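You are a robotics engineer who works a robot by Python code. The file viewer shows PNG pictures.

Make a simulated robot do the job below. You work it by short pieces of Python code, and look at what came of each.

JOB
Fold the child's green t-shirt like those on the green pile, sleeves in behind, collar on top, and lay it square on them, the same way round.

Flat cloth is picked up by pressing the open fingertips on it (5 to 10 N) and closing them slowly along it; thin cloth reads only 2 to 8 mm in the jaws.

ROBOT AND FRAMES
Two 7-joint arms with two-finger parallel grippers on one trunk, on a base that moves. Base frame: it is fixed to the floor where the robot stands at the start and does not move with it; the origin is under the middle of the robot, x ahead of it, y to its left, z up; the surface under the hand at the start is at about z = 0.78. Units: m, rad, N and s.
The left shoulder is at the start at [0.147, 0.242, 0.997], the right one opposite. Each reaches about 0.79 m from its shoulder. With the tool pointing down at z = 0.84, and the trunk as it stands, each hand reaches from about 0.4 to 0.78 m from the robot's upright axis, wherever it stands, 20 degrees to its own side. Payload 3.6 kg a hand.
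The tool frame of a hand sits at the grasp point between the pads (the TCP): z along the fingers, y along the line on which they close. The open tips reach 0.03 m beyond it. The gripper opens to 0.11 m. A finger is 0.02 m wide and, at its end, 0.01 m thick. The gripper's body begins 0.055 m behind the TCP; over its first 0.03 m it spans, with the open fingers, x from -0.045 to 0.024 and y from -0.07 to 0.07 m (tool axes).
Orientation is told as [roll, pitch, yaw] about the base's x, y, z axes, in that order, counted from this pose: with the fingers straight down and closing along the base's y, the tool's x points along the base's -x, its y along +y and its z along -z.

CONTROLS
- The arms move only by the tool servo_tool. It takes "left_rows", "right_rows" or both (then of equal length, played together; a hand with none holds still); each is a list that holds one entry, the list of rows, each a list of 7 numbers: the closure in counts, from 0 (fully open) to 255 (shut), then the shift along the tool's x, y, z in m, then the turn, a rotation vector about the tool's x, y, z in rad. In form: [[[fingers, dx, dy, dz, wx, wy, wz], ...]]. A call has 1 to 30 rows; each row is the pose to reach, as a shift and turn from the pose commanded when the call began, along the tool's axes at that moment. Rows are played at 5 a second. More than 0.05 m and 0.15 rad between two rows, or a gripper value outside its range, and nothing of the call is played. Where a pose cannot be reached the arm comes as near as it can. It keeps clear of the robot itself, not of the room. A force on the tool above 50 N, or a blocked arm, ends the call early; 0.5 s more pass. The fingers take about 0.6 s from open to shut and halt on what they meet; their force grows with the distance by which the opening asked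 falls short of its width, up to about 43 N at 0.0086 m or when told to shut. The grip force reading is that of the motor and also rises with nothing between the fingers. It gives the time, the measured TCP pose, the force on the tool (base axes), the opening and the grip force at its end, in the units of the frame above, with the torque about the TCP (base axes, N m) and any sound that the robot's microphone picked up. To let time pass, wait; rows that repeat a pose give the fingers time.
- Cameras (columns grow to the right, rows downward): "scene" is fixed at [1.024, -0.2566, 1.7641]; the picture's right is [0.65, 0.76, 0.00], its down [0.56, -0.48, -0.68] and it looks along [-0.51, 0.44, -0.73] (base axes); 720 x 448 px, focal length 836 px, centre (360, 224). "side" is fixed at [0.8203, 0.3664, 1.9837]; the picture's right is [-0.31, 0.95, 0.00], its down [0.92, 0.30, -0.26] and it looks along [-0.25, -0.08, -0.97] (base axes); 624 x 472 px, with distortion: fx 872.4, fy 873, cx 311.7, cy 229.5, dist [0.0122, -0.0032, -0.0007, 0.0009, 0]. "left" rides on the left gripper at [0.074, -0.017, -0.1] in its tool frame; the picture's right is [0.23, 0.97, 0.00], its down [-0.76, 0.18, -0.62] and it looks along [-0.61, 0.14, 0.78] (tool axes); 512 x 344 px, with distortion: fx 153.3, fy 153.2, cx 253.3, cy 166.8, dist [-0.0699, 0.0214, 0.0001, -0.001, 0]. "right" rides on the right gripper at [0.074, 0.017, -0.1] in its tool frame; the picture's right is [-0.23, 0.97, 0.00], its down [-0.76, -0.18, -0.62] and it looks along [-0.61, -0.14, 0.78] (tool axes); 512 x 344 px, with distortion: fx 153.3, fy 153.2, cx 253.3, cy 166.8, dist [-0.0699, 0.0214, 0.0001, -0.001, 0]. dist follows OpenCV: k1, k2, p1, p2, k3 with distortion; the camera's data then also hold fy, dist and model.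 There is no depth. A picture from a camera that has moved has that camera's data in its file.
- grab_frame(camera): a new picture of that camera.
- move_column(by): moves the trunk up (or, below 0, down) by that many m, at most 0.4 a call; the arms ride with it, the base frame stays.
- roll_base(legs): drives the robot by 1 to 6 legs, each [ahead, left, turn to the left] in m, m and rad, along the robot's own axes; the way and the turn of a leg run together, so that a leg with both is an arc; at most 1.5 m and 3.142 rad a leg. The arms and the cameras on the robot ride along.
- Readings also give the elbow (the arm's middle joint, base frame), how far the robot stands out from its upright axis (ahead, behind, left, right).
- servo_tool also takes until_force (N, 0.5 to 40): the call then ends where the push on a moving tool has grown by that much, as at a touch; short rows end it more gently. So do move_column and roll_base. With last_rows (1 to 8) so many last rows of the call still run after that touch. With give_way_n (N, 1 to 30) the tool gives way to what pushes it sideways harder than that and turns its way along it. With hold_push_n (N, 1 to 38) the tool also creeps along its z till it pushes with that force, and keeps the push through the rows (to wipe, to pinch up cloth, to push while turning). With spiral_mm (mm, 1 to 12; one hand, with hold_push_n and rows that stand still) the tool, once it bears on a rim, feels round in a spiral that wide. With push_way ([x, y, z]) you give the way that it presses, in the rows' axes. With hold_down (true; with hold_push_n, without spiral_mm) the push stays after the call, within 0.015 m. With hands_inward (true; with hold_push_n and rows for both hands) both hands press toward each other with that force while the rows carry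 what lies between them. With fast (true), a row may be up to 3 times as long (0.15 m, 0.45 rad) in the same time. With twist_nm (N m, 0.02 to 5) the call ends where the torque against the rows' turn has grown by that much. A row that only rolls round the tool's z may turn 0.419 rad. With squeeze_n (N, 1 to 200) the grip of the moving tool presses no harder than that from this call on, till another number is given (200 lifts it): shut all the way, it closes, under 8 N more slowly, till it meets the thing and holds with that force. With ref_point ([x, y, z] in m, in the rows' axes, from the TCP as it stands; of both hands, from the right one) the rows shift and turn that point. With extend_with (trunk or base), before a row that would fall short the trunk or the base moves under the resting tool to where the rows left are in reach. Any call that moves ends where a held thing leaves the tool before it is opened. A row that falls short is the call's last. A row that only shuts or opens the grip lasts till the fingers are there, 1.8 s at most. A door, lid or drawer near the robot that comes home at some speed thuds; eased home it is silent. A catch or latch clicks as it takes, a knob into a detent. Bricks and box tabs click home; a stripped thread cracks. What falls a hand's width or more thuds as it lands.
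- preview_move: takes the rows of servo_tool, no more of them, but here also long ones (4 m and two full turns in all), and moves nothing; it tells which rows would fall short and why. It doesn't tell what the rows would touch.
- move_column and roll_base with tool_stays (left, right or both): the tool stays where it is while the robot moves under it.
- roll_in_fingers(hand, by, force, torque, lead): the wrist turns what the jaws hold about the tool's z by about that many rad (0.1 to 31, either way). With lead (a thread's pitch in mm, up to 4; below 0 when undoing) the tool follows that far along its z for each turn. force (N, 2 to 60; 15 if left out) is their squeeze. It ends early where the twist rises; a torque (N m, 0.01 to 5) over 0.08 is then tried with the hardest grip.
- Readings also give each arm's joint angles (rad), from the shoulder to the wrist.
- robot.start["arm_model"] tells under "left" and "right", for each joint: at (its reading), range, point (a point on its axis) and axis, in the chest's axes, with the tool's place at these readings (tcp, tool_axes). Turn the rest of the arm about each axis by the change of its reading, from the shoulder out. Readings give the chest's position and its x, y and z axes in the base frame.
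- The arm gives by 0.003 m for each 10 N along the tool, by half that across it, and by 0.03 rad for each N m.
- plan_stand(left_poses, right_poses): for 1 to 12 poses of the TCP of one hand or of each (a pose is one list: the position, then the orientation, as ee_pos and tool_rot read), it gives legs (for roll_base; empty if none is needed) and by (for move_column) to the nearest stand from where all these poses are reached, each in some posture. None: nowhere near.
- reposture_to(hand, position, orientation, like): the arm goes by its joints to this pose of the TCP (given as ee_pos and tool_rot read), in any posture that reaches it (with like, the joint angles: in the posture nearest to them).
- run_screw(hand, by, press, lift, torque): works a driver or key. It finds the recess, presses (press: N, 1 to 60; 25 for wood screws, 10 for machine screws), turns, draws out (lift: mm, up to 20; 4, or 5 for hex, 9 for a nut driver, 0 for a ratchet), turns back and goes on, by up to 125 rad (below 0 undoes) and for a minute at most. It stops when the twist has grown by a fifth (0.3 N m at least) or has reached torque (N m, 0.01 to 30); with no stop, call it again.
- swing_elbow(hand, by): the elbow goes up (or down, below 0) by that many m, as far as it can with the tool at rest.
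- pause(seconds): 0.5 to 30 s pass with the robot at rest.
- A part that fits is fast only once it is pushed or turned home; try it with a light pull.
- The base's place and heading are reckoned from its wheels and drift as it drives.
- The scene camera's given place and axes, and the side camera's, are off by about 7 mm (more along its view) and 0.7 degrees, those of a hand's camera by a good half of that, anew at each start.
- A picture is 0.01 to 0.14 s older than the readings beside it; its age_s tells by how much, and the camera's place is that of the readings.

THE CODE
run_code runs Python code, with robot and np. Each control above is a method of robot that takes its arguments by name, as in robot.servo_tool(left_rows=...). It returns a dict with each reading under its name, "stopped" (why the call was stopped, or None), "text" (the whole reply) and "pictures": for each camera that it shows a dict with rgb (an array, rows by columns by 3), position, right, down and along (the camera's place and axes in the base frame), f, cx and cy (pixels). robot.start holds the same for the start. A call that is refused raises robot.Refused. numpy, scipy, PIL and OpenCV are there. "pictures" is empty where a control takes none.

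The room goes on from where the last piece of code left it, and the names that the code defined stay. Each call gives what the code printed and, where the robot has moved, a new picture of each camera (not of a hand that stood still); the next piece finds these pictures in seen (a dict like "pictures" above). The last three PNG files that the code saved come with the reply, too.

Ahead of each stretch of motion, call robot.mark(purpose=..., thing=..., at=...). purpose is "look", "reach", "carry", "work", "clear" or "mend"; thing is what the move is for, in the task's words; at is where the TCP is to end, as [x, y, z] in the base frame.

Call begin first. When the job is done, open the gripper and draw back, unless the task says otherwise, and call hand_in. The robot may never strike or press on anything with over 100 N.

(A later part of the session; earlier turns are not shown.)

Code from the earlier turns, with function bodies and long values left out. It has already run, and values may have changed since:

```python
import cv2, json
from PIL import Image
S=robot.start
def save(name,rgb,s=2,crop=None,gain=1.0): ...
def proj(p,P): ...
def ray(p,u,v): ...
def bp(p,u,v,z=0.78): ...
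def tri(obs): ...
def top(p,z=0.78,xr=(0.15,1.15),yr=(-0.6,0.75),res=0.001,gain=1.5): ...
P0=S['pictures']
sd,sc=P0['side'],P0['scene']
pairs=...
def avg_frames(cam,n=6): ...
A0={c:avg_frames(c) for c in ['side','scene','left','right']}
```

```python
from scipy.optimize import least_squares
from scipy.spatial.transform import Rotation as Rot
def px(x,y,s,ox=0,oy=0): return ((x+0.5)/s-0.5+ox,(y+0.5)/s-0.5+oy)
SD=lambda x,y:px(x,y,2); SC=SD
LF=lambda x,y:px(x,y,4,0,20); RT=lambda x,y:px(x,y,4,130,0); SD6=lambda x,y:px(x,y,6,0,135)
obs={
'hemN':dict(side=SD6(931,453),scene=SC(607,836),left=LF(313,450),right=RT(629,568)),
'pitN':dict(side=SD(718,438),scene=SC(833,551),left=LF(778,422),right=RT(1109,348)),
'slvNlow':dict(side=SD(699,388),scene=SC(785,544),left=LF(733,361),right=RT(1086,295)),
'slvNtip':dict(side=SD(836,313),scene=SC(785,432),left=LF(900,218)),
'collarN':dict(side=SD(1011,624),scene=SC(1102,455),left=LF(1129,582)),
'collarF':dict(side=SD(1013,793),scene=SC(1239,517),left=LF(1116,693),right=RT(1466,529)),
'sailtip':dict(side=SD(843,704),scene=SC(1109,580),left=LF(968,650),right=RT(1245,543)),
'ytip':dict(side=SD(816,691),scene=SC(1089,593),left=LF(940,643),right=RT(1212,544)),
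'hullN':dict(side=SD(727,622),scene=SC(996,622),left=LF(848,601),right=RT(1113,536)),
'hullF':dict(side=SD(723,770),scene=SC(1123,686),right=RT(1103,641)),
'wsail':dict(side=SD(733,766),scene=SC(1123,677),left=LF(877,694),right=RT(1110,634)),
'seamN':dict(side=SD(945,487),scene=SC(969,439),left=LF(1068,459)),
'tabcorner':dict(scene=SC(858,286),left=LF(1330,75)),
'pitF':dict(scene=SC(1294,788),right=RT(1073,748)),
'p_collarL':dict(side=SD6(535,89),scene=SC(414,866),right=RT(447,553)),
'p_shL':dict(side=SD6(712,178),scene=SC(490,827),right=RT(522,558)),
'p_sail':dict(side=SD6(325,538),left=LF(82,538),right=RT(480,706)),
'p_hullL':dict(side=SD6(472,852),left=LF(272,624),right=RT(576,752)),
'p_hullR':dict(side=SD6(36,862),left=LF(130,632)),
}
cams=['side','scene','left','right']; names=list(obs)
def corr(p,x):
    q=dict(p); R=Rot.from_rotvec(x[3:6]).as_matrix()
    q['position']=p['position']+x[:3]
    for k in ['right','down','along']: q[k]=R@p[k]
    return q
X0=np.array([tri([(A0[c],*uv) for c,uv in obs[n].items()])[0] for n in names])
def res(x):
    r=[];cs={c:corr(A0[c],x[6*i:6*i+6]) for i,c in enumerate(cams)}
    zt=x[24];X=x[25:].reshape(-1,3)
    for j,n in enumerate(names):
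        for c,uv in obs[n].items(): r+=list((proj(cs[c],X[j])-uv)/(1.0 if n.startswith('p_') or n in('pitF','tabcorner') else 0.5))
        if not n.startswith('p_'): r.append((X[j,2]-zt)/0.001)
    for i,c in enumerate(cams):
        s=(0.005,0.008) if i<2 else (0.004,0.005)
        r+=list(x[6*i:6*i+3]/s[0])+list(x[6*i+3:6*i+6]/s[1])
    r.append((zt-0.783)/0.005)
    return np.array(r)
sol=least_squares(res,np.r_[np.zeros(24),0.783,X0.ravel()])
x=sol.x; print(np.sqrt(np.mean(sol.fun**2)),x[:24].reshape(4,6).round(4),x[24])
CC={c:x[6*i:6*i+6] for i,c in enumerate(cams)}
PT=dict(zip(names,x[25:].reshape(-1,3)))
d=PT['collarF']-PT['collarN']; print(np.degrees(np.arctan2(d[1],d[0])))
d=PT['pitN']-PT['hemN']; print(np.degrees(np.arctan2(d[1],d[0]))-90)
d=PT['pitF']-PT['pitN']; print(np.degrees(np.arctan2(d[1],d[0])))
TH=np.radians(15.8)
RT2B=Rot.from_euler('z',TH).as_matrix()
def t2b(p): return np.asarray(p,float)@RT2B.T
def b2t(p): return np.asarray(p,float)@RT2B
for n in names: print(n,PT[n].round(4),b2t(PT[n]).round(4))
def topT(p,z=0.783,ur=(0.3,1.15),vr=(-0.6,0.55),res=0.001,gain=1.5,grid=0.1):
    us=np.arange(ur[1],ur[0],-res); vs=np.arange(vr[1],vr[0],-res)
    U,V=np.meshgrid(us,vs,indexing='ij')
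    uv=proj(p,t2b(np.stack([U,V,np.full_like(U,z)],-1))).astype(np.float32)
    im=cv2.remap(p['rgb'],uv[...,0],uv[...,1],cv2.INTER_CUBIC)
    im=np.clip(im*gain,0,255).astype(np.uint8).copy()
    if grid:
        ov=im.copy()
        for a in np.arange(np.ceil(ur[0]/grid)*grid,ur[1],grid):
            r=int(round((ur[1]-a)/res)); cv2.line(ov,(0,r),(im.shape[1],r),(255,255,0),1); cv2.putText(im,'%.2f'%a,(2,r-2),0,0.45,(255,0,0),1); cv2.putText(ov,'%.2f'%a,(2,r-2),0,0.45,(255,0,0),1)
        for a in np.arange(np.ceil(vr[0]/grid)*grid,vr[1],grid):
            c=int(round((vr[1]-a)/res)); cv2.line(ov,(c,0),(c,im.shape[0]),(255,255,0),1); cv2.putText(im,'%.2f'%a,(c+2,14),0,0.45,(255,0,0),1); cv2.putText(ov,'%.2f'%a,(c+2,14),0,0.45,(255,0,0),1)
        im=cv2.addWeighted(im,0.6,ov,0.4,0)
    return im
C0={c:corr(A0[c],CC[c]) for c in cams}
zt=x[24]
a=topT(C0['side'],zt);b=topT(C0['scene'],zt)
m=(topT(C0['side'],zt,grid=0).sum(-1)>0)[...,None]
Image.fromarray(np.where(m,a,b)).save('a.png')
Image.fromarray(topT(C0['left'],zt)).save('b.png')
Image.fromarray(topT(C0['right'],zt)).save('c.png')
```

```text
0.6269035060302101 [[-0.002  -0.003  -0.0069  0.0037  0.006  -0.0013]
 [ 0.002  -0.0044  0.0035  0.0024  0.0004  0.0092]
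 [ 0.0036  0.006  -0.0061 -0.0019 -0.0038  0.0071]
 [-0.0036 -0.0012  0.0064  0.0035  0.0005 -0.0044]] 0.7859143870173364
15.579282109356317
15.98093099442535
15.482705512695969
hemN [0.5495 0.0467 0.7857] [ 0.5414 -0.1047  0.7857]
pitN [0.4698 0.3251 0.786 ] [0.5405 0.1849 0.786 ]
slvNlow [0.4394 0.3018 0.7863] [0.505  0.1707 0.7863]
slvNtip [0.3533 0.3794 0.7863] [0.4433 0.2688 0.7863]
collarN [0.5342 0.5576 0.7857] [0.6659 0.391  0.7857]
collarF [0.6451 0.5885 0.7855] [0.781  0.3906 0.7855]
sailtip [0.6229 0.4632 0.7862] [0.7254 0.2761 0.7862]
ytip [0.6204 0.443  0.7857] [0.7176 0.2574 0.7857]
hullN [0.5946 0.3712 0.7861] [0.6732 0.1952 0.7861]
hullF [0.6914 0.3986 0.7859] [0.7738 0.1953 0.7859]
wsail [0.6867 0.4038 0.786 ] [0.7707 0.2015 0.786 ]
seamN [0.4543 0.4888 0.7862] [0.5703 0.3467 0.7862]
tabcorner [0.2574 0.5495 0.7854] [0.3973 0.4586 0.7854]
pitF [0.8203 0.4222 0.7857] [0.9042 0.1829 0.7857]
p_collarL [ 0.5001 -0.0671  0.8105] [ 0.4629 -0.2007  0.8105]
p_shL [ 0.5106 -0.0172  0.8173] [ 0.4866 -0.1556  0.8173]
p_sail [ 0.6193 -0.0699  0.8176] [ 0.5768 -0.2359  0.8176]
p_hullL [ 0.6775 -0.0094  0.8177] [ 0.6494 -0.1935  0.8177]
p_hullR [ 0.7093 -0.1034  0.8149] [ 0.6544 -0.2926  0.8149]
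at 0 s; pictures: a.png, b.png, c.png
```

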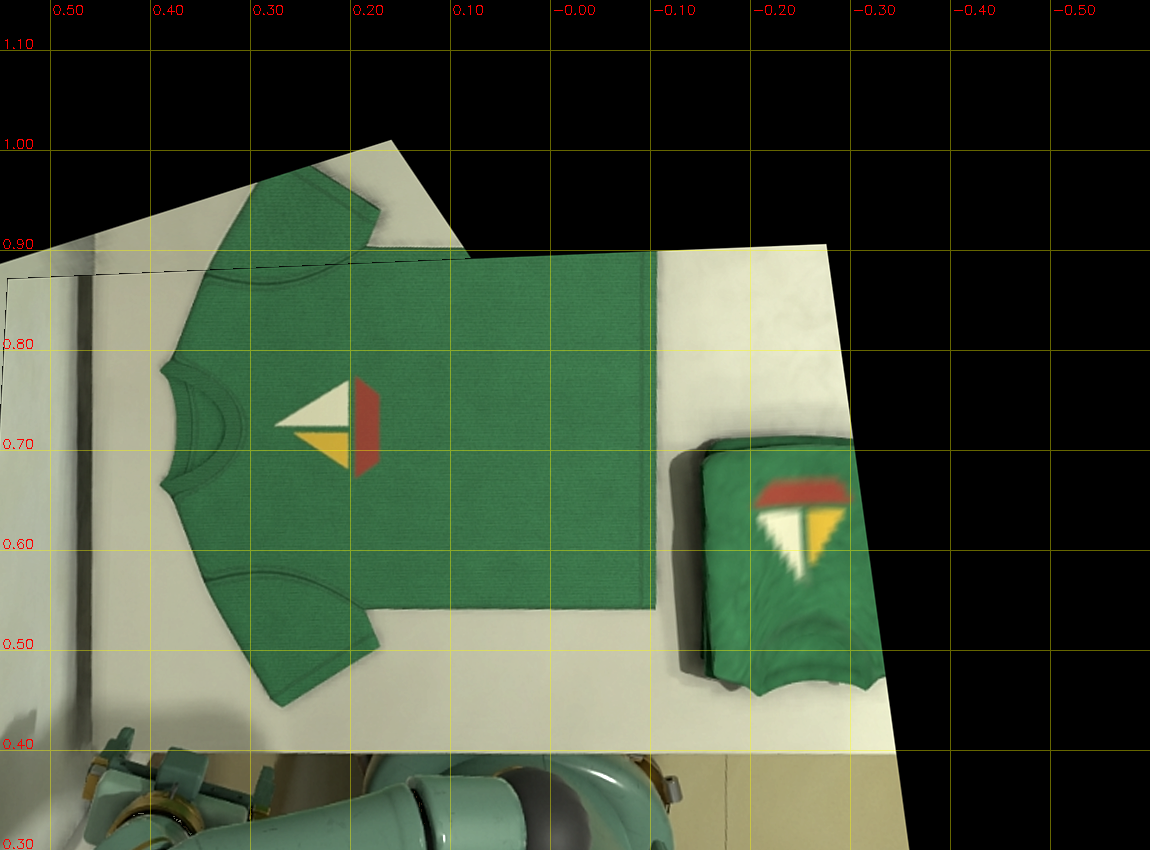

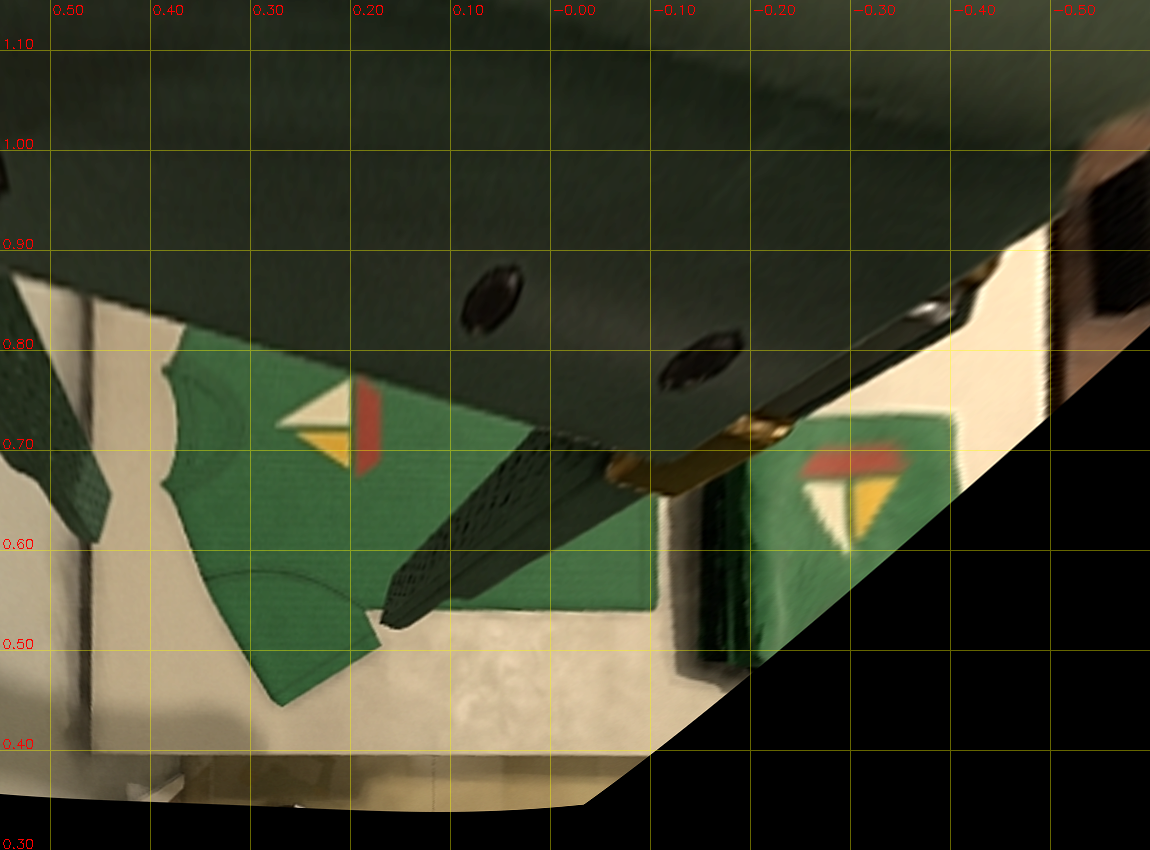

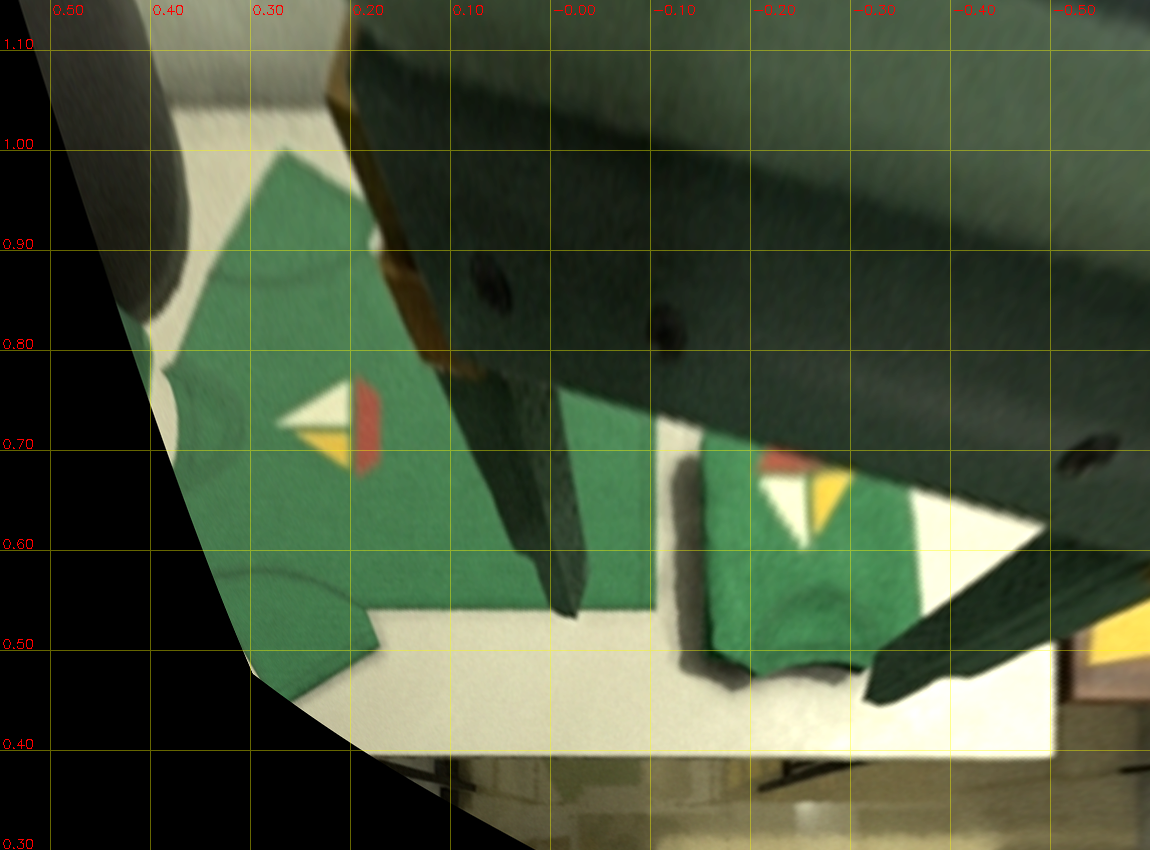

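```python
ims=[topT(C0[c],0.816,ur=(0.42,0.78),vr=(-0.40,-0.1),res=0.0006,grid=0.05) for c in ['side','left','right']]
Image.fromarray(np.hstack(ims)).save('a.png')
R0=np.diag([-1.,1,-1])
def rpy2R(r): return Rot.from_euler('xyz',r).as_matrix()@R0
def R2rpy(R): return Rot.from_matrix(R@R0.T).as_euler('xyz')
def Rt(yaw,tilt_u=0,tilt_v=0):
    # tool orientation: yaw in table frame (deg), then lean; tilt_u>0: fingers point toward +u, tilt_v>0: toward +v
    return RT2B@Rot.from_rotvec(np.radians([tilt_v,-tilt_u,0])).as_matrix()@Rot.from_euler('z',yaw,degrees=True).as_matrix()@R0
def row(p0,Rm0,p,Rm,g): return [float(g)]+list(map(float,Rm0.T@(p-p0)))+list(map(float,Rot.from_matrix(Rm0.T@Rm).as_rotvec()))
cur={h:(np.array(S[h+'_ee_pos']),rpy2R(S[h+'_tool_rot'])) for h in['left','right']}
for yl,yr in[(90,90),(-90,-90)]:
    r=robot.preview_move(left_rows=[[row(*cur['left'],t2b([0.625,0.34,0.815]),Rt(yl),0)]],right_rows=[[row(*cur['right'],t2b([0.625,-0.08,0.815]),Rt(yr),0)]])
    print(r.keys()); print(r['text'])
```

```text
dict_keys(['stopped', 'text', 'right hand would fall short', 'pictures'])
right hand would fall short: row 1 (row 1: joint 7 at its end (1 is at the shoulder); short by 0.199 m and 1.134 rad; another posture of the arm reaches the last pose; with extend_with the robot looks for a place from which the rows are in reach)
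dict_keys(['stopped', 'text', 'every row is in reach', 'pictures'])
every row is in reach
at 0 s; pictures: scene, side, a.png
```

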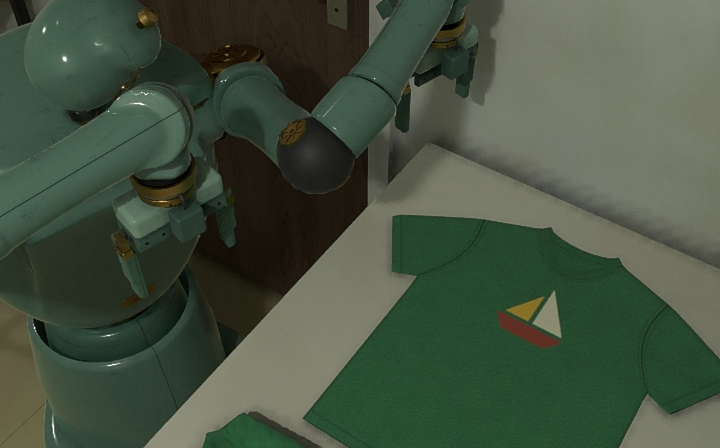

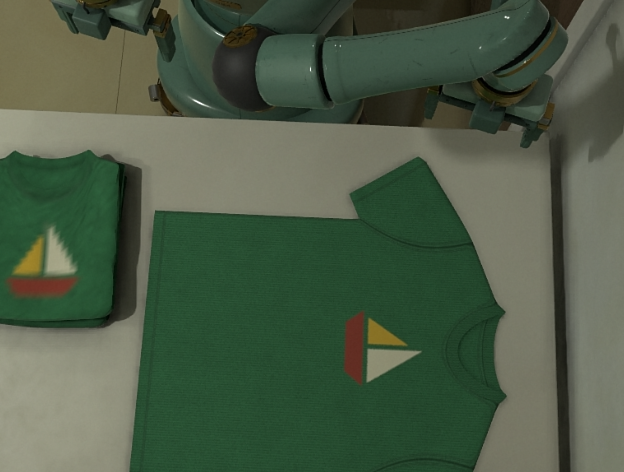

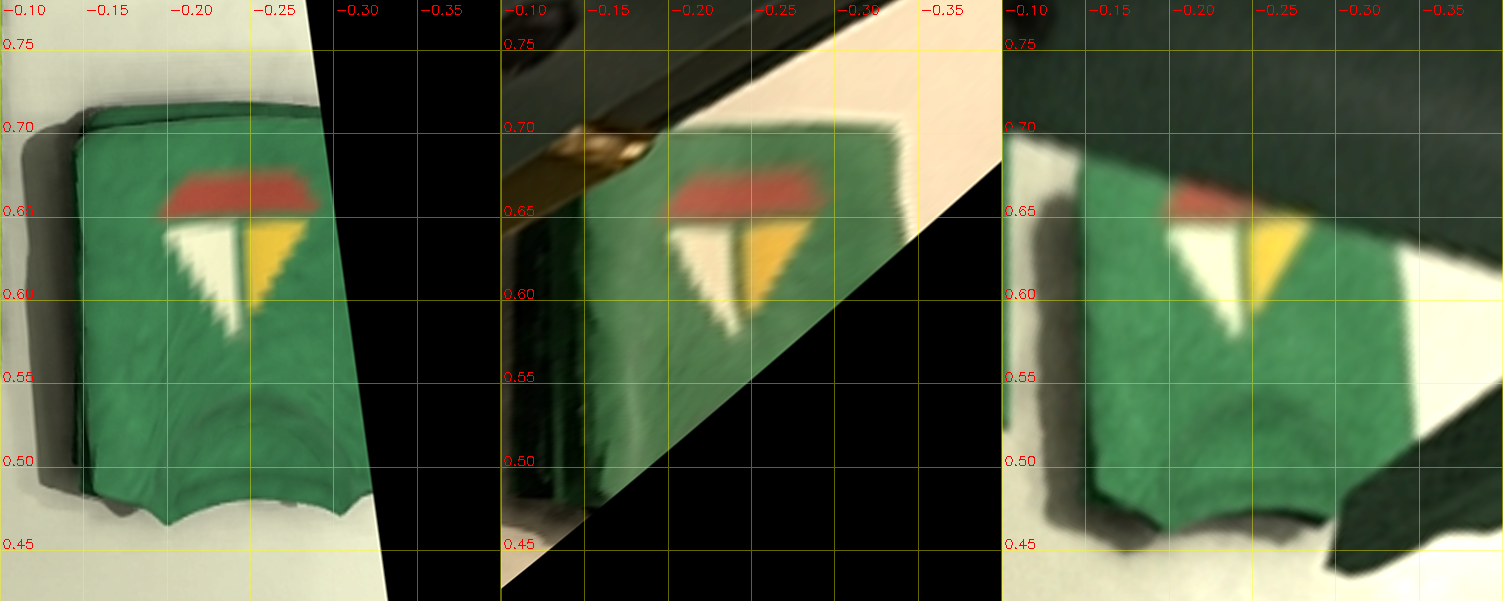

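```python
AM=S['arm_model']
def rotax(a,t):
    K=np.array([[0,-a[2],a[1]],[a[2],0,-a[0]],[-a[1],a[0],0]]); return np.eye(3)+np.sin(t)*K+(1-np.cos(t))*K@K
MD={h:dict(at=np.array(AM[h]['at']),rng=np.array(AM[h]['range']),pt=np.array(AM[h]['point']),ax=np.array(AM[h]['axis'])/np.linalg.norm(AM[h]['axis'],axis=1)[:,None],tcp=np.array(AM[h]['tcp']),ta=np.array(AM[h]['tool_axes'])) for h in['left','right']}
def chest(r): return np.array(r['chest position']),np.array(r['chest axes']).T
def fk(h,q,ch):
    m=MD[h];R=ch[1].copy();t=ch[0].copy();pts=[];axs=[]
    for i in range(7):
        pts.append(R@m['pt'][i]+t);axs.append(R@m['ax'][i])
        Ri=rotax(m['ax'][i],q[i]-m['at'][i]); t=t+R@(m['pt'][i]-Ri@m['pt'][i]); R=R@Ri
    return R@m['tcp']+t,R@m['ta'].T,np.array(pts),np.array(axs)
ch0=chest(S)
for h in MD:
    p,R,pts,axs=fk(h,S[h+'_joint angles'],ch0); print(p.round(4),S[h+'_ee_pos'],R2rpy(R).round(3)); print(pts.round(3)); print(np.linalg.norm(np.diff(np.vstack([pts,p]),axis=0),axis=1).round(3)); print([round(float(np.degrees(np.arccos(axs[i]@axs[i+1]))),1) for i in range(6)])
def ik(h,p,R,q0,ch,it=60):
    q=np.array(q0,float);rg=MD[h]['rng']
    for k in range(it):
        pp,RR,pts,axs=fk(h,q,ch)
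        e=np.r_[p-pp,0.3*Rot.from_matrix(R@RR.T).as_rotvec()]
        if np.linalg.norm(e)<2e-4: break
        J=np.vstack([np.cross(axs,pp-pts).T,0.3*axs.T])
        w=np.ones(7)
        for _ in range(3):
            dq=w*(J.T@np.linalg.solve((J*w)@J.T+1e-4*np.eye(6),e))
            bad=((q+dq<rg[:,0]+0.03)&(dq<0))|((q+dq>rg[:,1]-0.03)&(dq>0))
            if not bad.any(): break
            w[bad]=0
        dq*=min(1,0.3/max(1e-9,np.abs(dq).max()))
        q=np.clip(q+dq,rg[:,0]+0.02,rg[:,1]-0.02)
    return q,np.linalg.norm(e)
rng=np.random.default_rng(0)
def sols(h,p,R,ch,n=60):
    out=[];rg=MD[h]['rng']
    for i in range(n):
        q,e=ik(h,p,R,rng.uniform(rg[:,0],rg[:,1]),ch)
        if e<1e-3: out.append(q)
    return out
for h,pt,yaw in[('left',[0.624,0.345,0.815],90),('right',[0.624,-0.088,0.815],-90),('right',[0.49,0.137,0.815],0),('left',[0.65,0.137,0.815],0)]:
    print(h,pt,yaw)
    ss=sols(h,t2b(pt),Rt(yaw),ch0,30)
    for q in sorted(ss,key=lambda q:(q[5]>0,q[2])): print(q.round(2),b2t(fk(h,q,ch0)[2][3]).round(2))
```

```text
[0.3711 0.4324 1.0193] [0.3718, 0.4324, 1.0187] [ 0.01  -0.001 -0.007]
[[0.147 0.174 0.997]
 [0.147 0.242 0.997]
 [0.232 0.213 1.023]
 [0.434 0.17  1.1  ]
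 [0.431 0.256 1.145]
 [0.371 0.431 1.209]
 [0.371 0.431 1.154]]
[0.068 0.094 0.22  0.097 0.196 0.055 0.135]
[90.0, 90.0, 90.0, 90.0, 60.0, 60.0]
[ 0.4122 -0.0109  1.0399] [0.4133, -0.0108, 1.0395] [-0.002  0.005  0.002]
[[ 0.147 -0.174  0.997]
 [ 0.147 -0.242  0.997]
 [ 0.219 -0.266  1.051]
 [ 0.392 -0.295  1.184]
 [ 0.415 -0.205  1.211]
 [ 0.413 -0.01   1.23 ]
 [ 0.413 -0.011  1.175]]
[0.068 0.094 0.22  0.097 0.196 0.055 0.135]
[90.0, 90.0, 90.0, 90.0, 60.0, 60.0]
left [0.624, 0.345, 0.815] 90
[ 1.02  1.29 -0.42  1.68  2.23 -2.33  2.94] [0.37 0.46 0.93]
[ 2.47 -0.02  2.16  1.68 -1.81 -1.2   0.84] [0.48 0.14 1.14]
[-0.3   1.82  0.51  1.68 -1.89  1.66 -1.56] [0.36 0.46 1.05]
[-0.52  1.76  0.8   1.68 -2.01  1.77 -1.6 ] [0.36 0.46 1.03]
right [0.624, -0.088, 0.815] -90
[ 2.1  -0.26 -1.93  0.76 -1.68  1.71 -1.41] [ 0.39 -0.25  1.04]
[ 1.85 -0.25 -1.34  0.76 -2.51  2.07 -1.56] [ 0.39 -0.25  0.98]
right [0.49, 0.137, 0.815] 0
left [0.65, 0.137, 0.815] 0
[ 2.1   0.94 -1.77  1.67  2.22 -1.8   1.56] [0.47 0.36 1.02]
[ 1.48  0.84 -0.89  1.67  2.26 -2.48  1.92] [0.47 0.34 0.92]
[ 1.41  0.8  -0.78  1.67  2.31 -2.62  2.01] [0.47 0.34 0.9 ]
[ 2.58  0.72 -2.52  1.67 -1.45  1.28 -2.63] [0.46 0.32 1.13]
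[-0.88  2.24  1.14  1.67 -1.88  1.65 -2.66] [0.47 0.36 1.05]
at 0 s; pictures: none, as the robot has not moved
```

```python
def ik_free(h,p,R,q0,ch,it=40):
    q=np.array(q0,float)
    for k in range(it):
        pp,RR,pts,axs=fk(h,q,ch)
        e=np.r_[p-pp,0.3*Rot.from_matrix(R@RR.T).as_rotvec()]
        J=np.vstack([np.cross(axs,pp-pts).T,0.3*axs.T])
        if np.linalg.norm(e)<2e-4: break
        dq=J.T@np.linalg.solve(J@J.T+1e-5*np.eye(6),e); dq*=min(1,0.4/np.abs(dq).max()); q+=dq
    return q,np.linalg.norm(e),J
wrap=lambda q:(q+np.pi)%(2*np.pi)-np.pi
def swivel(h,q,ch):
    pts=fk(h,q,ch)[2]; s,e,w=pts[1],pts[3],pts[5]; a=(w-s)/np.linalg.norm(w-s)
    up=np.array([0,0,1.])-a[2]*a; up/=np.linalg.norm(up); lf=np.cross(up,a)
    return np.degrees(np.arctan2((e-s)@lf*(1 if h=='left' else -1),(e-s)@up))%360  # 0 up, 90 outward, 180 down, 270 inward
def manifold(h,p,R,ch,n=500):
    out=[];rg=MD[h]['rng']
    for i in range(n):
        q,e,J=ik_free(h,p,R,rng.uniform(rg[:,0],rg[:,1]),ch,25)
        q=wrap(q)
        if e<1e-3 and (q>rg[:,0]+0.02).all() and (q<rg[:,1]-0.02).all(): out.append(q)
    return out
def chest_at(du=0,dv=0,dyaw=0,dz=0,c=None):
    c=c or ch0; Rz=Rot.from_euler('z',dyaw,degrees=True).as_matrix()
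    return (Rz@c[0]+t2b([du,dv,dz]),Rz@c[1])
def show(h,pt,R,ch,n=300):
    ss=manifold(h,t2b(pt),R,ch,n); seen_=set()
    print(h,pt,len(ss))
    for q in sorted(ss,key=lambda q:(q[5]>0,q[1]>1.57,swivel(h,q,ch))):
        k=(q[5]>0,q[1]>1.57,int(swivel(h,q,ch)//25))
        if k in seen_: continue
        seen_.add(k); pts=b2t(fk(h,q,ch)[2]); print('  sw%4.0f'%swivel(h,q,ch),q.round(2),'elb',pts[3].round(2),'vmax %.2f'%pts[:,1].max())
import time;t0=time.time()
print(swivel('left',S['left_joint angles'],ch0),swivel('right',S['right_joint angles'],ch0))
show('left',[0.624,0.345,0.815],Rt(90),ch0)
show('left',[0.49,0.345,0.815],Rt(90,20),ch0)
show('left',[0.68,0.345,1.0],Rt(90),ch0)
print(time.time()-t0)
```

```text
265.68970102494484 70.10347198258027
left [0.624, 0.345, 0.815] 165
  sw  83 [ 2.53  1.39 -2.23  1.68  2.22 -1.8   2.66] elb [0.36 0.46 1.03] vmax 0.46
  sw 101 [ 1.26  1.37 -0.76  1.68  2.21 -2.15  2.84] elb [0.36 0.46 0.96] vmax 0.46
  sw 234 [ 1.51 -0.06  1.06  1.68  0.13 -2.84  1.72] elb [0.49 0.12 0.88] vmax 0.34
  sw 251 [ 1.71 -0.14  1.29  1.68 -0.51 -2.32  1.22] elb [0.5  0.09 0.93] vmax 0.34
  sw 279 [ 2.07 -0.17  1.69  1.68 -1.15 -1.75  0.89] elb [0.5  0.09 1.03] vmax 0.34
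  sw 302 [ 2.34 -0.09  2.    1.68 -1.57 -1.38  0.82] elb [0.49 0.11 1.11] vmax 0.34
  sw 331 [ 2.63  0.12  2.36  1.68 -2.17 -0.99  0.96] elb [0.46 0.18 1.18] vmax 0.34
  sw  22 [-0.17  2.48 -0.28  1.68  2.84 -0.92  1.87] elb [0.4  0.34 1.19] vmax 0.35
  sw  25 [-0.15  2.43 -0.25  1.68  2.77 -0.95  1.94] elb [0.4  0.36 1.18] vmax 0.36
  sw  61 [-0.12  1.99  0.17  1.68  2.33 -1.42  2.43] elb [0.37 0.44 1.1 ] vmax 0.44
  sw  79 [-0.41  1.79  0.66  1.68  2.24 -1.72  2.61] elb [0.36 0.46 1.04] vmax 0.46
  sw  77 [ 2.77  1.34 -2.54  1.68 -1.93  1.7  -1.57] elb [0.36 0.46 1.05] vmax 0.46
  sw 105 [ 1.11  1.33 -0.56  1.68 -2.53  2.24 -1.86] elb [0.36 0.46 0.95] vmax 0.46
  sw 235 [ 1.52 -0.06  1.07  1.68  0.74  2.8   2.34] elb [0.49 0.12 0.88] vmax 0.34
  sw 252 [ 1.73 -0.14  1.31  1.68  0.92  2.29  2.67] elb [0.5  0.09 0.94] vmax 0.34
  sw 313 [ 2.46 -0.02  2.15  1.68  0.69  1.21 -2.97] elb [0.48 0.13 1.14] vmax 0.34
  sw  24 [-0.16  2.45 -0.26  1.68 -0.84  0.94 -1.72] elb [0.4  0.35 1.19] vmax 0.36
  sw  25 [-0.15  2.44 -0.25  1.68 -0.88  0.95 -1.71] elb [0.4  0.35 1.19] vmax 0.36
  sw  53 [-0.1   2.09  0.05  1.68 -1.47  1.3  -1.52] elb [0.37 0.43 1.12] vmax 0.43
  sw  76 [-0.32  1.82  0.53  1.68 -1.9   1.67 -1.56] elb [0.36 0.46 1.05] vmax 0.46
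left [0.49, 0.345, 0.815] 138
  sw  92 [-1.13  1.13  1.5   2.42  1.8  -1.59  2.75] elb [0.18 0.5  0.99] vmax 0.50
  sw 101 [-0.8   1.1   1.28  2.42  1.84 -1.79  2.8 ] elb [0.19 0.5  0.94] vmax 0.50
  sw 247 [ 1.56 -0.2   1.32  2.42  0.14 -2.77  1.06] elb [0.48 0.08 0.89] vmax 0.34
  sw 251 [ 1.62 -0.21  1.36  2.42 -0.03 -2.61  0.89] elb [0.48 0.08 0.91] vmax 0.34
  sw 276 [ 2.03 -0.24  1.65  2.42 -0.64 -1.93  0.27] elb [0.49 0.06 1.02] vmax 0.34
  sw 308 [ 2.53 -0.11  1.98  2.42 -1.04 -1.24 -0.14] elb [0.46 0.11 1.16] vmax 0.35
  sw  37 [ 0.56  2.39 -0.82  2.42  1.58 -0.49  2.61] elb [0.25 0.42 1.21] vmax 0.42
  sw  51 [ 0.8   2.25 -0.89  2.42  1.64 -0.76  2.63] elb [0.22 0.46 1.17] vmax 0.46
  sw  75 [ 1.42  2.05 -1.23  2.42  1.73 -1.24  2.69] elb [0.19 0.5  1.06] vmax 0.50
  sw 100 [ 2.31  2.04 -1.84  2.42  1.84 -1.77  2.79] elb [0.19 0.5  0.95] vmax 0.50
  sw  95 [-1.03  1.12  1.43  2.42 -2.32  1.65 -1.37] elb [0.18 0.5  0.97] vmax 0.50
  sw 100 [-0.82  1.1   1.29  2.42 -2.4   1.77 -1.45] elb [0.19 0.5  0.95] vmax 0.50
  sw 246 [ 1.54 -0.19  1.31  2.42  0.81  2.84  1.72] elb [0.48 0.08 0.88] vmax 0.34
  sw 250 [ 1.61 -0.21  1.36  2.42  0.96  2.62  1.88] elb [0.48 0.08 0.9 ] vmax 0.34
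  sw 277 [ 2.04 -0.24  1.65  2.42  1.26  1.92  2.17] elb [0.49 0.07 1.03] vmax 0.34
  sw 319 [ 2.68 -0.04  2.08  2.42  1.46  1.03  2.34] elb [0.44 0.14 1.2 ] vmax 0.34
  sw 330 [2.82 0.05 2.15 2.42 1.49 0.82 2.36] elb [0.42 0.17 1.23] vmax 0.34
  sw  30 [ 0.46  2.46 -0.8   2.42 -1.78  0.36 -0.71] elb [0.26 0.4  1.23] vmax 0.40
  sw  59 [ 0.97  2.17 -0.97  2.42 -1.96  0.92 -0.98] elb [0.21 0.47 1.13] vmax 0.47
  sw  77 [ 1.48  2.04 -1.27  2.42 -2.12  1.28 -1.16] elb [0.19 0.5  1.06] vmax 0.50
  sw 101 [ 2.33  2.04 -1.86  2.42 -2.4   1.78 -1.45] elb [0.19 0.5  0.94] vmax 0.50
left [0.68, 0.345, 1.0] 104
  sw  74 [ 2.86  0.99 -2.43  1.16  2.74 -2.14  2.59] elb [0.4  0.4  1.13] vmax 0.40
  sw  78 [ 2.82  1.01 -2.35  1.17  2.73 -2.19  2.63] elb [0.4  0.4  1.13] vmax 0.40
  sw 256 [ 2.12  0.04  1.16  1.16 -0.44 -2.7   1.75] elb [0.51 0.15 1.07] vmax 0.34
  sw 275 [ 2.29 -0.01  1.45  1.16 -1.02 -2.3   1.47] elb [0.49 0.14 1.11] vmax 0.34
  sw 307 [ 2.58  0.02  1.91  1.17 -1.69 -1.88  1.39] elb [0.46 0.16 1.18] vmax 0.34
  sw 327 [ 2.74  0.11  2.2   1.16 -2.07 -1.71  1.46] elb [0.44 0.19 1.21] vmax 0.34
  sw  67 [-0.21  2.21  0.54  1.16  2.79 -2.04  2.49] elb [0.4  0.39 1.15] vmax 0.39
  sw  75 [-0.29  2.15  0.73  1.16  2.74 -2.15  2.6 ] elb [0.4  0.4  1.13] vmax 0.40
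  sw  71 [ 2.89  0.96 -2.51  1.16 -1.8   2.09 -2.02] elb [0.4  0.39 1.14] vmax 0.40
  sw  91 [ 2.62  1.08 -1.98  1.16 -2.28  2.4  -2.15] elb [0.41 0.41 1.1 ] vmax 0.41
  sw 101 [ 2.42  1.1  -1.66  1.17 -2.58  2.62 -2.31] elb [0.42 0.41 1.07] vmax 0.41
  sw 253 [2.09 0.05 1.11 1.17 0.35 2.8  2.5 ] elb [0.51 0.15 1.06] vmax 0.34
  sw 325 [ 2.73  0.1   2.17  1.17  0.05  1.72 -2.75] elb [0.44 0.18 1.21] vmax 0.35
  sw 326 [ 2.74  0.1   2.19  1.17  0.03  1.72 -2.74] elb [0.44 0.18 1.21] vmax 0.34
  sw  30 [-0.11  2.54 -0.08  1.16 -1.01  1.69 -2.1 ] elb [0.39 0.33 1.21] vmax 0.34
  sw  71 [-0.24  2.18  0.62  1.16 -1.8   2.09 -2.02] elb [0.4  0.39 1.14] vmax 0.40
  sw  78 [-0.33  2.13  0.81  1.16 -1.97  2.2  -2.05] elb [0.4  0.4  1.12] vmax 0.40
  sw 103 [-0.76  2.04  1.56  1.17 -2.66  2.68 -2.35] elb [0.42 0.41 1.07] vmax 0.41
2.795165777206421
at 0 s; pictures: none, as the robot has not moved
```

```python
def emul(p,R,du,dv,dyaw):
    Rz=Rot.from_euler('z',dyaw,degrees=True).as_matrix()
    return Rz.T@(p-t2b([du,dv,0])),Rz.T@R
def prev(L,Rr,stand=(0,0,0)):
    kw={}
    for h,W in(('left',L),('right',Rr)):
        if W: kw[h+'_rows']=[[row(*cur[h],*emul(t2b(p),R,*stand),0) for p,R in W]]
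    return robot.preview_move(**kw)['text']
def seq12(v,un,t1,t2,tv):
    uf=un+0.197
    return [([0.624,v,0.9],Rt(-90,0,tv)),([0.624,v,0.815],Rt(-90,0,tv)),([0.69,v,1.0],Rt(-90,0,tv)),([0.58,v,0.93],Rt(-90,t1/2,tv)),([un,v,0.815],Rt(-90,t1,tv)),([un,v,0.88],Rt(-90,t1,tv)),
            ([uf,v,0.88],Rt(-90,0,tv)),([uf,v,0.815],Rt(-90,0,tv)),([un+0.03,v,1.0],Rt(-90,0,tv)),([uf-0.05,v,0.92],Rt(-90,-t2/2,tv)),([uf,v,0.815],Rt(-90,-t2,tv))]
for st in[(0,0,0),(0.04,0,5),(0.07,-0.02,2),(0.05,-0.03,12)]:
  for un,t1,t2 in[(0.45,20,0),(0.48,20,15)]:
    print(st,un,t1,t2,prev(seq12(0.335,un,t1,t2,0),seq12(-0.085,un,t1,t2,0),st))
X,e=tri([(C0['side'],*SD(480,72)),(C0['scene'],*SC(585,265))]);print(b2t(X),e)
```

```text
(0, 0, 0) 0.45 20 0 left hand would fall short: row 5, 6 (row 5: joint 4 at its end (1 is at the shoulder); short by 0.019 m and 0.017 rad; another posture of the arm reaches the last pose; with extend_with the robot looks for a place from which the rows are in reach)
right hand would fall short: row 3, 4, 7 (row 3: joint 2 at its end (1 is at the shoulder); short by 0.136 m and 0.0 rad; another posture of the arm reaches the last pose; with extend_with the robot looks for a place from which the rows are in reach)
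(0, 0, 0) 0.48 20 15 right hand would fall short: row 3, 4, 7, 8, 10, 11 (row 3: joint 2 at its end (1 is at the shoulder); short by 0.136 m and 0.0 rad; no clear posture reaches the last pose from here; it does with the base 0.2 m ahead and 0.0 to the left; with extend_with the robot looks for a place from which the rows are in reach)
(0.04, 0, 5) 0.45 20 0 left hand would fall short: row 5, 6, 9 (row 5: joint 4 at its end (1 is at the shoulder); short by 0.053 m and 0.07 rad; another posture of the arm reaches the last pose; with extend_with the robot looks for a place from which the rows are in reach)
right hand would fall short: row 3 (row 3: joint 2 at its end (1 is at the shoulder); short by 0.012 m and 0.0 rad; another posture of the arm reaches the last pose; with extend_with the robot looks for a place from which the rows are in reach)
(0.04, 0, 5) 0.48 20 15 left hand would fall short: row 5, 6 (row 5: joint 4 at its end (1 is at the shoulder); short by 0.025 m and 0.035 rad; another posture of the arm reaches the last pose; with extend_with the robot looks for a place from which the rows are in reach)
right hand would fall short: row 3, 11 (row 3: joint 2 at its end (1 is at the shoulder); short by 0.012 m and 0.0 rad; the last pose is in reach with the trunk moved by -0.05 m; with extend_with the robot looks for a place from which the rows are in reach)
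(0.07, -0.02, 2) 0.45 20 0 left hand would fall short: row 5, 6 (row 5: joint 4 at its end (1 is at the shoulder); short by 0.07 m and 0.087 rad; another posture of the arm reaches the last pose; with extend_with the robot looks for a place from which the rows are in reach)
(0.07, -0.02, 2) 0.48 20 15 left hand would fall short: row 5, 6 (row 5: joint 4 at its end (1 is at the shoulder); short by 0.044 m and 0.052 rad; another posture of the arm reaches the last pose; with extend_with the robot looks for a place from which the rows are in reach)
right hand would fall short: row 11 (row 11: joint 2 at its end (1 is at the shoulder); short by 0.007 m and 0.017 rad; the last pose is in reach with the trunk moved by -0.05 m; with extend_with the robot looks for a place from which the rows are in reach)
(0.05, -0.03, 12) 0.45 20 0 left hand would fall short: row 5, 6, 7 (row 5: joint 2, 6 at its end (1 is at the shoulder); short by 0.12 m and 0.14 rad; another posture of the arm reaches the last pose; with extend_with the robot looks for a place from which the rows are in reach)
(0.05, -0.03, 12) 0.48 20 15 left hand would fall short: row 5, 6, 7 (row 5: joint 2, 6 at its end (1 is at the shoulder); short by 0.104 m and 0.14 rad; another posture of the arm reaches the last pose; with extend_with the robot looks for a place from which the rows are in reach)
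[0.44326228 0.03554888 1.13170793] [np.float64(0.0005697229049616889), np.float64(0.0005697229049615641)]
at 0 s; pictures: scene, side
```

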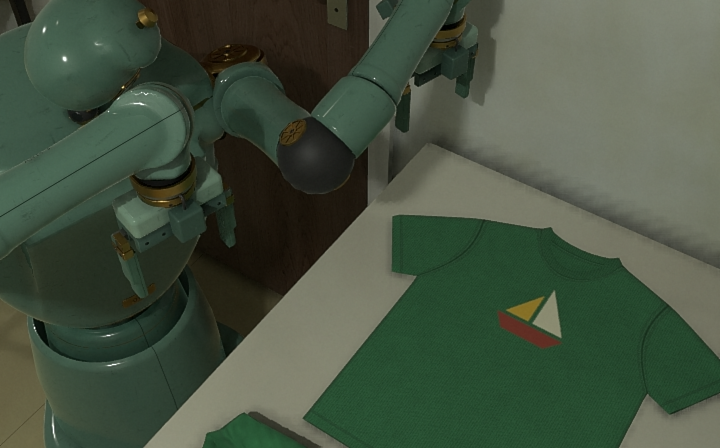

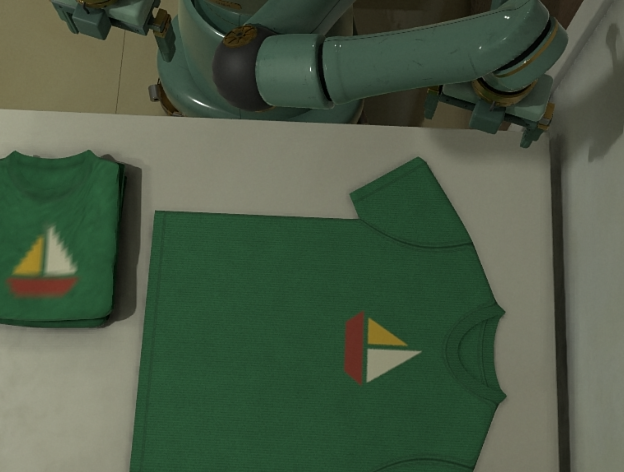

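```python
import itertools,re
def brief(t):
    return ' | '.join(re.sub(r' \(1 is at the shoulder\)','',l).split('; another')[0].split('; no clear')[0].split('; the last')[0].replace(' hand would fall short','') for l in t.split('\n'))
t0=time.time()
for st in[(0.03,-0.02,0),(0.05,-0.02,0),(0.05,-0.05,0),(0.07,-0.04,0),(0.07,-0.07,0),(0.07,-0.07,5),(0.09,-0.07,0),(0.09,-0.10,5)]:
  for un,t1,t2 in[(0.49,15,10),(0.51,20,15)]:
    print(st,un,t1,t2,brief(prev(seq12(0.335,un,t1,t2,0),seq12(-0.085,un,t1,t2,12),st)))
print(time.time()-t0)
```

```text
(0.03, -0.02, 0) 0.49 15 10 right: row 3, 7, 8, 11 (row 3: joint 2 at its end; short by 0.059 m and 0.0 rad
(0.03, -0.02, 0) 0.51 20 15 right: row 3, 7, 8, 10, 11 (row 3: joint 2 at its end; short by 0.059 m and 0.0 rad
(0.05, -0.02, 0) 0.49 15 10 right: row 3, 11 (row 3: joint 2 at its end; short by 0.025 m and 0.0 rad
(0.05, -0.02, 0) 0.51 20 15 right: row 3, 7, 8, 11 (row 3: joint 2 at its end; short by 0.025 m and 0.0 rad
(0.05, -0.05, 0) 0.49 15 10 right: row 3, 11 (row 3: joint 2 at its end; short by 0.047 m and 0.0 rad
(0.05, -0.05, 0) 0.51 20 15 right: row 3, 7, 8, 11 (row 3: joint 2 at its end; short by 0.047 m and 0.0 rad
(0.07, -0.04, 0) 0.49 15 10 right: row 3 (row 3: joint 2 at its end; short by 0.006 m and 0.0 rad
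(0.07, -0.04, 0) 0.51 20 15 right: row 3, 11 (row 3: joint 2 at its end; short by 0.006 m and 0.0 rad
(0.07, -0.07, 0) 0.49 15 10 right: row 3, 11 (row 3: joint 2 at its end; short by 0.03 m and 0.0 rad
(0.07, -0.07, 0) 0.51 20 15 right: row 3, 7, 8, 11 (row 3: joint 2 at its end; short by 0.03 m and 0.0 rad
(0.07, -0.07, 5) 0.49 15 10 every row is in reach
(0.07, -0.07, 5) 0.51 20 15 right: row 11 (row 11: joint 2 at its end; short by 0.033 m and 0.035 rad
(0.09, -0.07, 0) 0.49 15 10 every row is in reach
(0.09, -0.07, 0) 0.51 20 15 right: row 11 (row 11: joint 2 at its end; short by 0.056 m and 0.07 rad
(0.09, -0.1, 5) 0.49 15 10 every row is in reach
(0.09, -0.1, 5) 0.51 20 15 right: row 11 (row 11: joint 2 at its end; short by 0.025 m and 0.035 rad
5.598297119140625
at 0 s; pictures: scene, side
```

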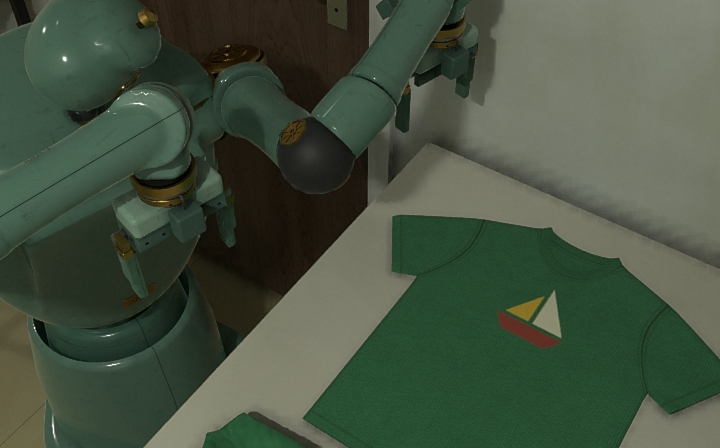

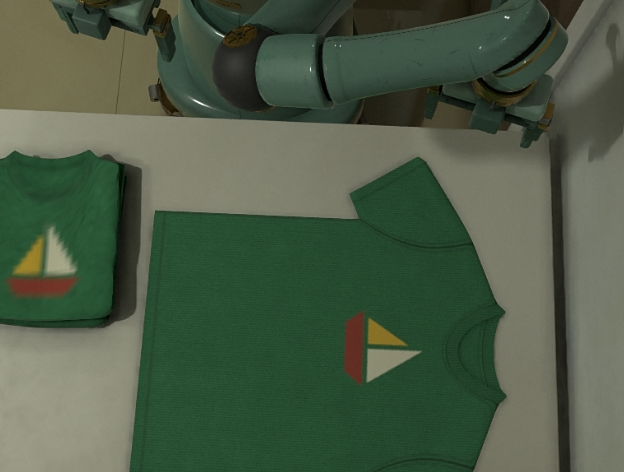

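```python
for st in[(0.08,-0.07,4),(0.09,-0.07,5),(0.09,-0.09,7),(0.10,-0.09,6),(0.10,-0.11,9),(0.11,-0.11,8)]:
  for un,t1,t2 in[(0.48,15,10),(0.50,20,10),(0.50,15,15)]:
    print(st,un,t1,t2,brief(prev(seq12(0.34,un,t1,t2,0),seq12(-0.085,un,t1,t2,0),st)))
save('a.png',A0['scene']['rgb'],3,crop=(0,100,330,448),gain=2.2)
save('b.png',A0['right']['rgb'],4,crop=(150,0,450,170),gain=2.5)
```

```text
(0.08, -0.07, 4) 0.48 15 10 right: row 3 (row 3: joint 2 at its end; short by 0.01 m and 0.0 rad
(0.08, -0.07, 4) 0.5 20 10 right: row 3, 11 (row 3: joint 2 at its end; short by 0.01 m and 0.0 rad
(0.08, -0.07, 4) 0.5 15 15 right: row 3, 11 (row 3: joint 2 at its end; short by 0.01 m and 0.0 rad
(0.09, -0.07, 5) 0.48 15 10 every row is in reach
(0.09, -0.07, 5) 0.5 20 10 every row is in reach
(0.09, -0.07, 5) 0.5 15 15 right: row 11 (row 11: joint 2 at its end; short by 0.017 m and 0.017 rad
(0.09, -0.09, 7) 0.48 15 10 every row is in reach
(0.09, -0.09, 7) 0.5 20 10 every row is in reach
(0.09, -0.09, 7) 0.5 15 15 right: row 11 (row 11: joint 2 at its end; short by 0.017 m and 0.017 rad
(0.1, -0.09, 6) 0.48 15 10 every row is in reach
(0.1, -0.09, 6) 0.5 20 10 every row is in reach
(0.1, -0.09, 6) 0.5 15 15 right: row 11 (row 11: joint 2 at its end; short by 0.01 m and 0.017 rad
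(0.1, -0.11, 9) 0.48 15 10 every row is in reach
(0.1, -0.11, 9) 0.5 20 10 every row is in reach
(0.1, -0.11, 9) 0.5 15 15 every row is in reach
(0.11, -0.11, 8) 0.48 15 10 every row is in reach
(0.11, -0.11, 8) 0.5 20 10 every row is in reach
(0.11, -0.11, 8) 0.5 15 15 every row is in reach
at 0 s; pictures: scene, side, a.png, b.png
```

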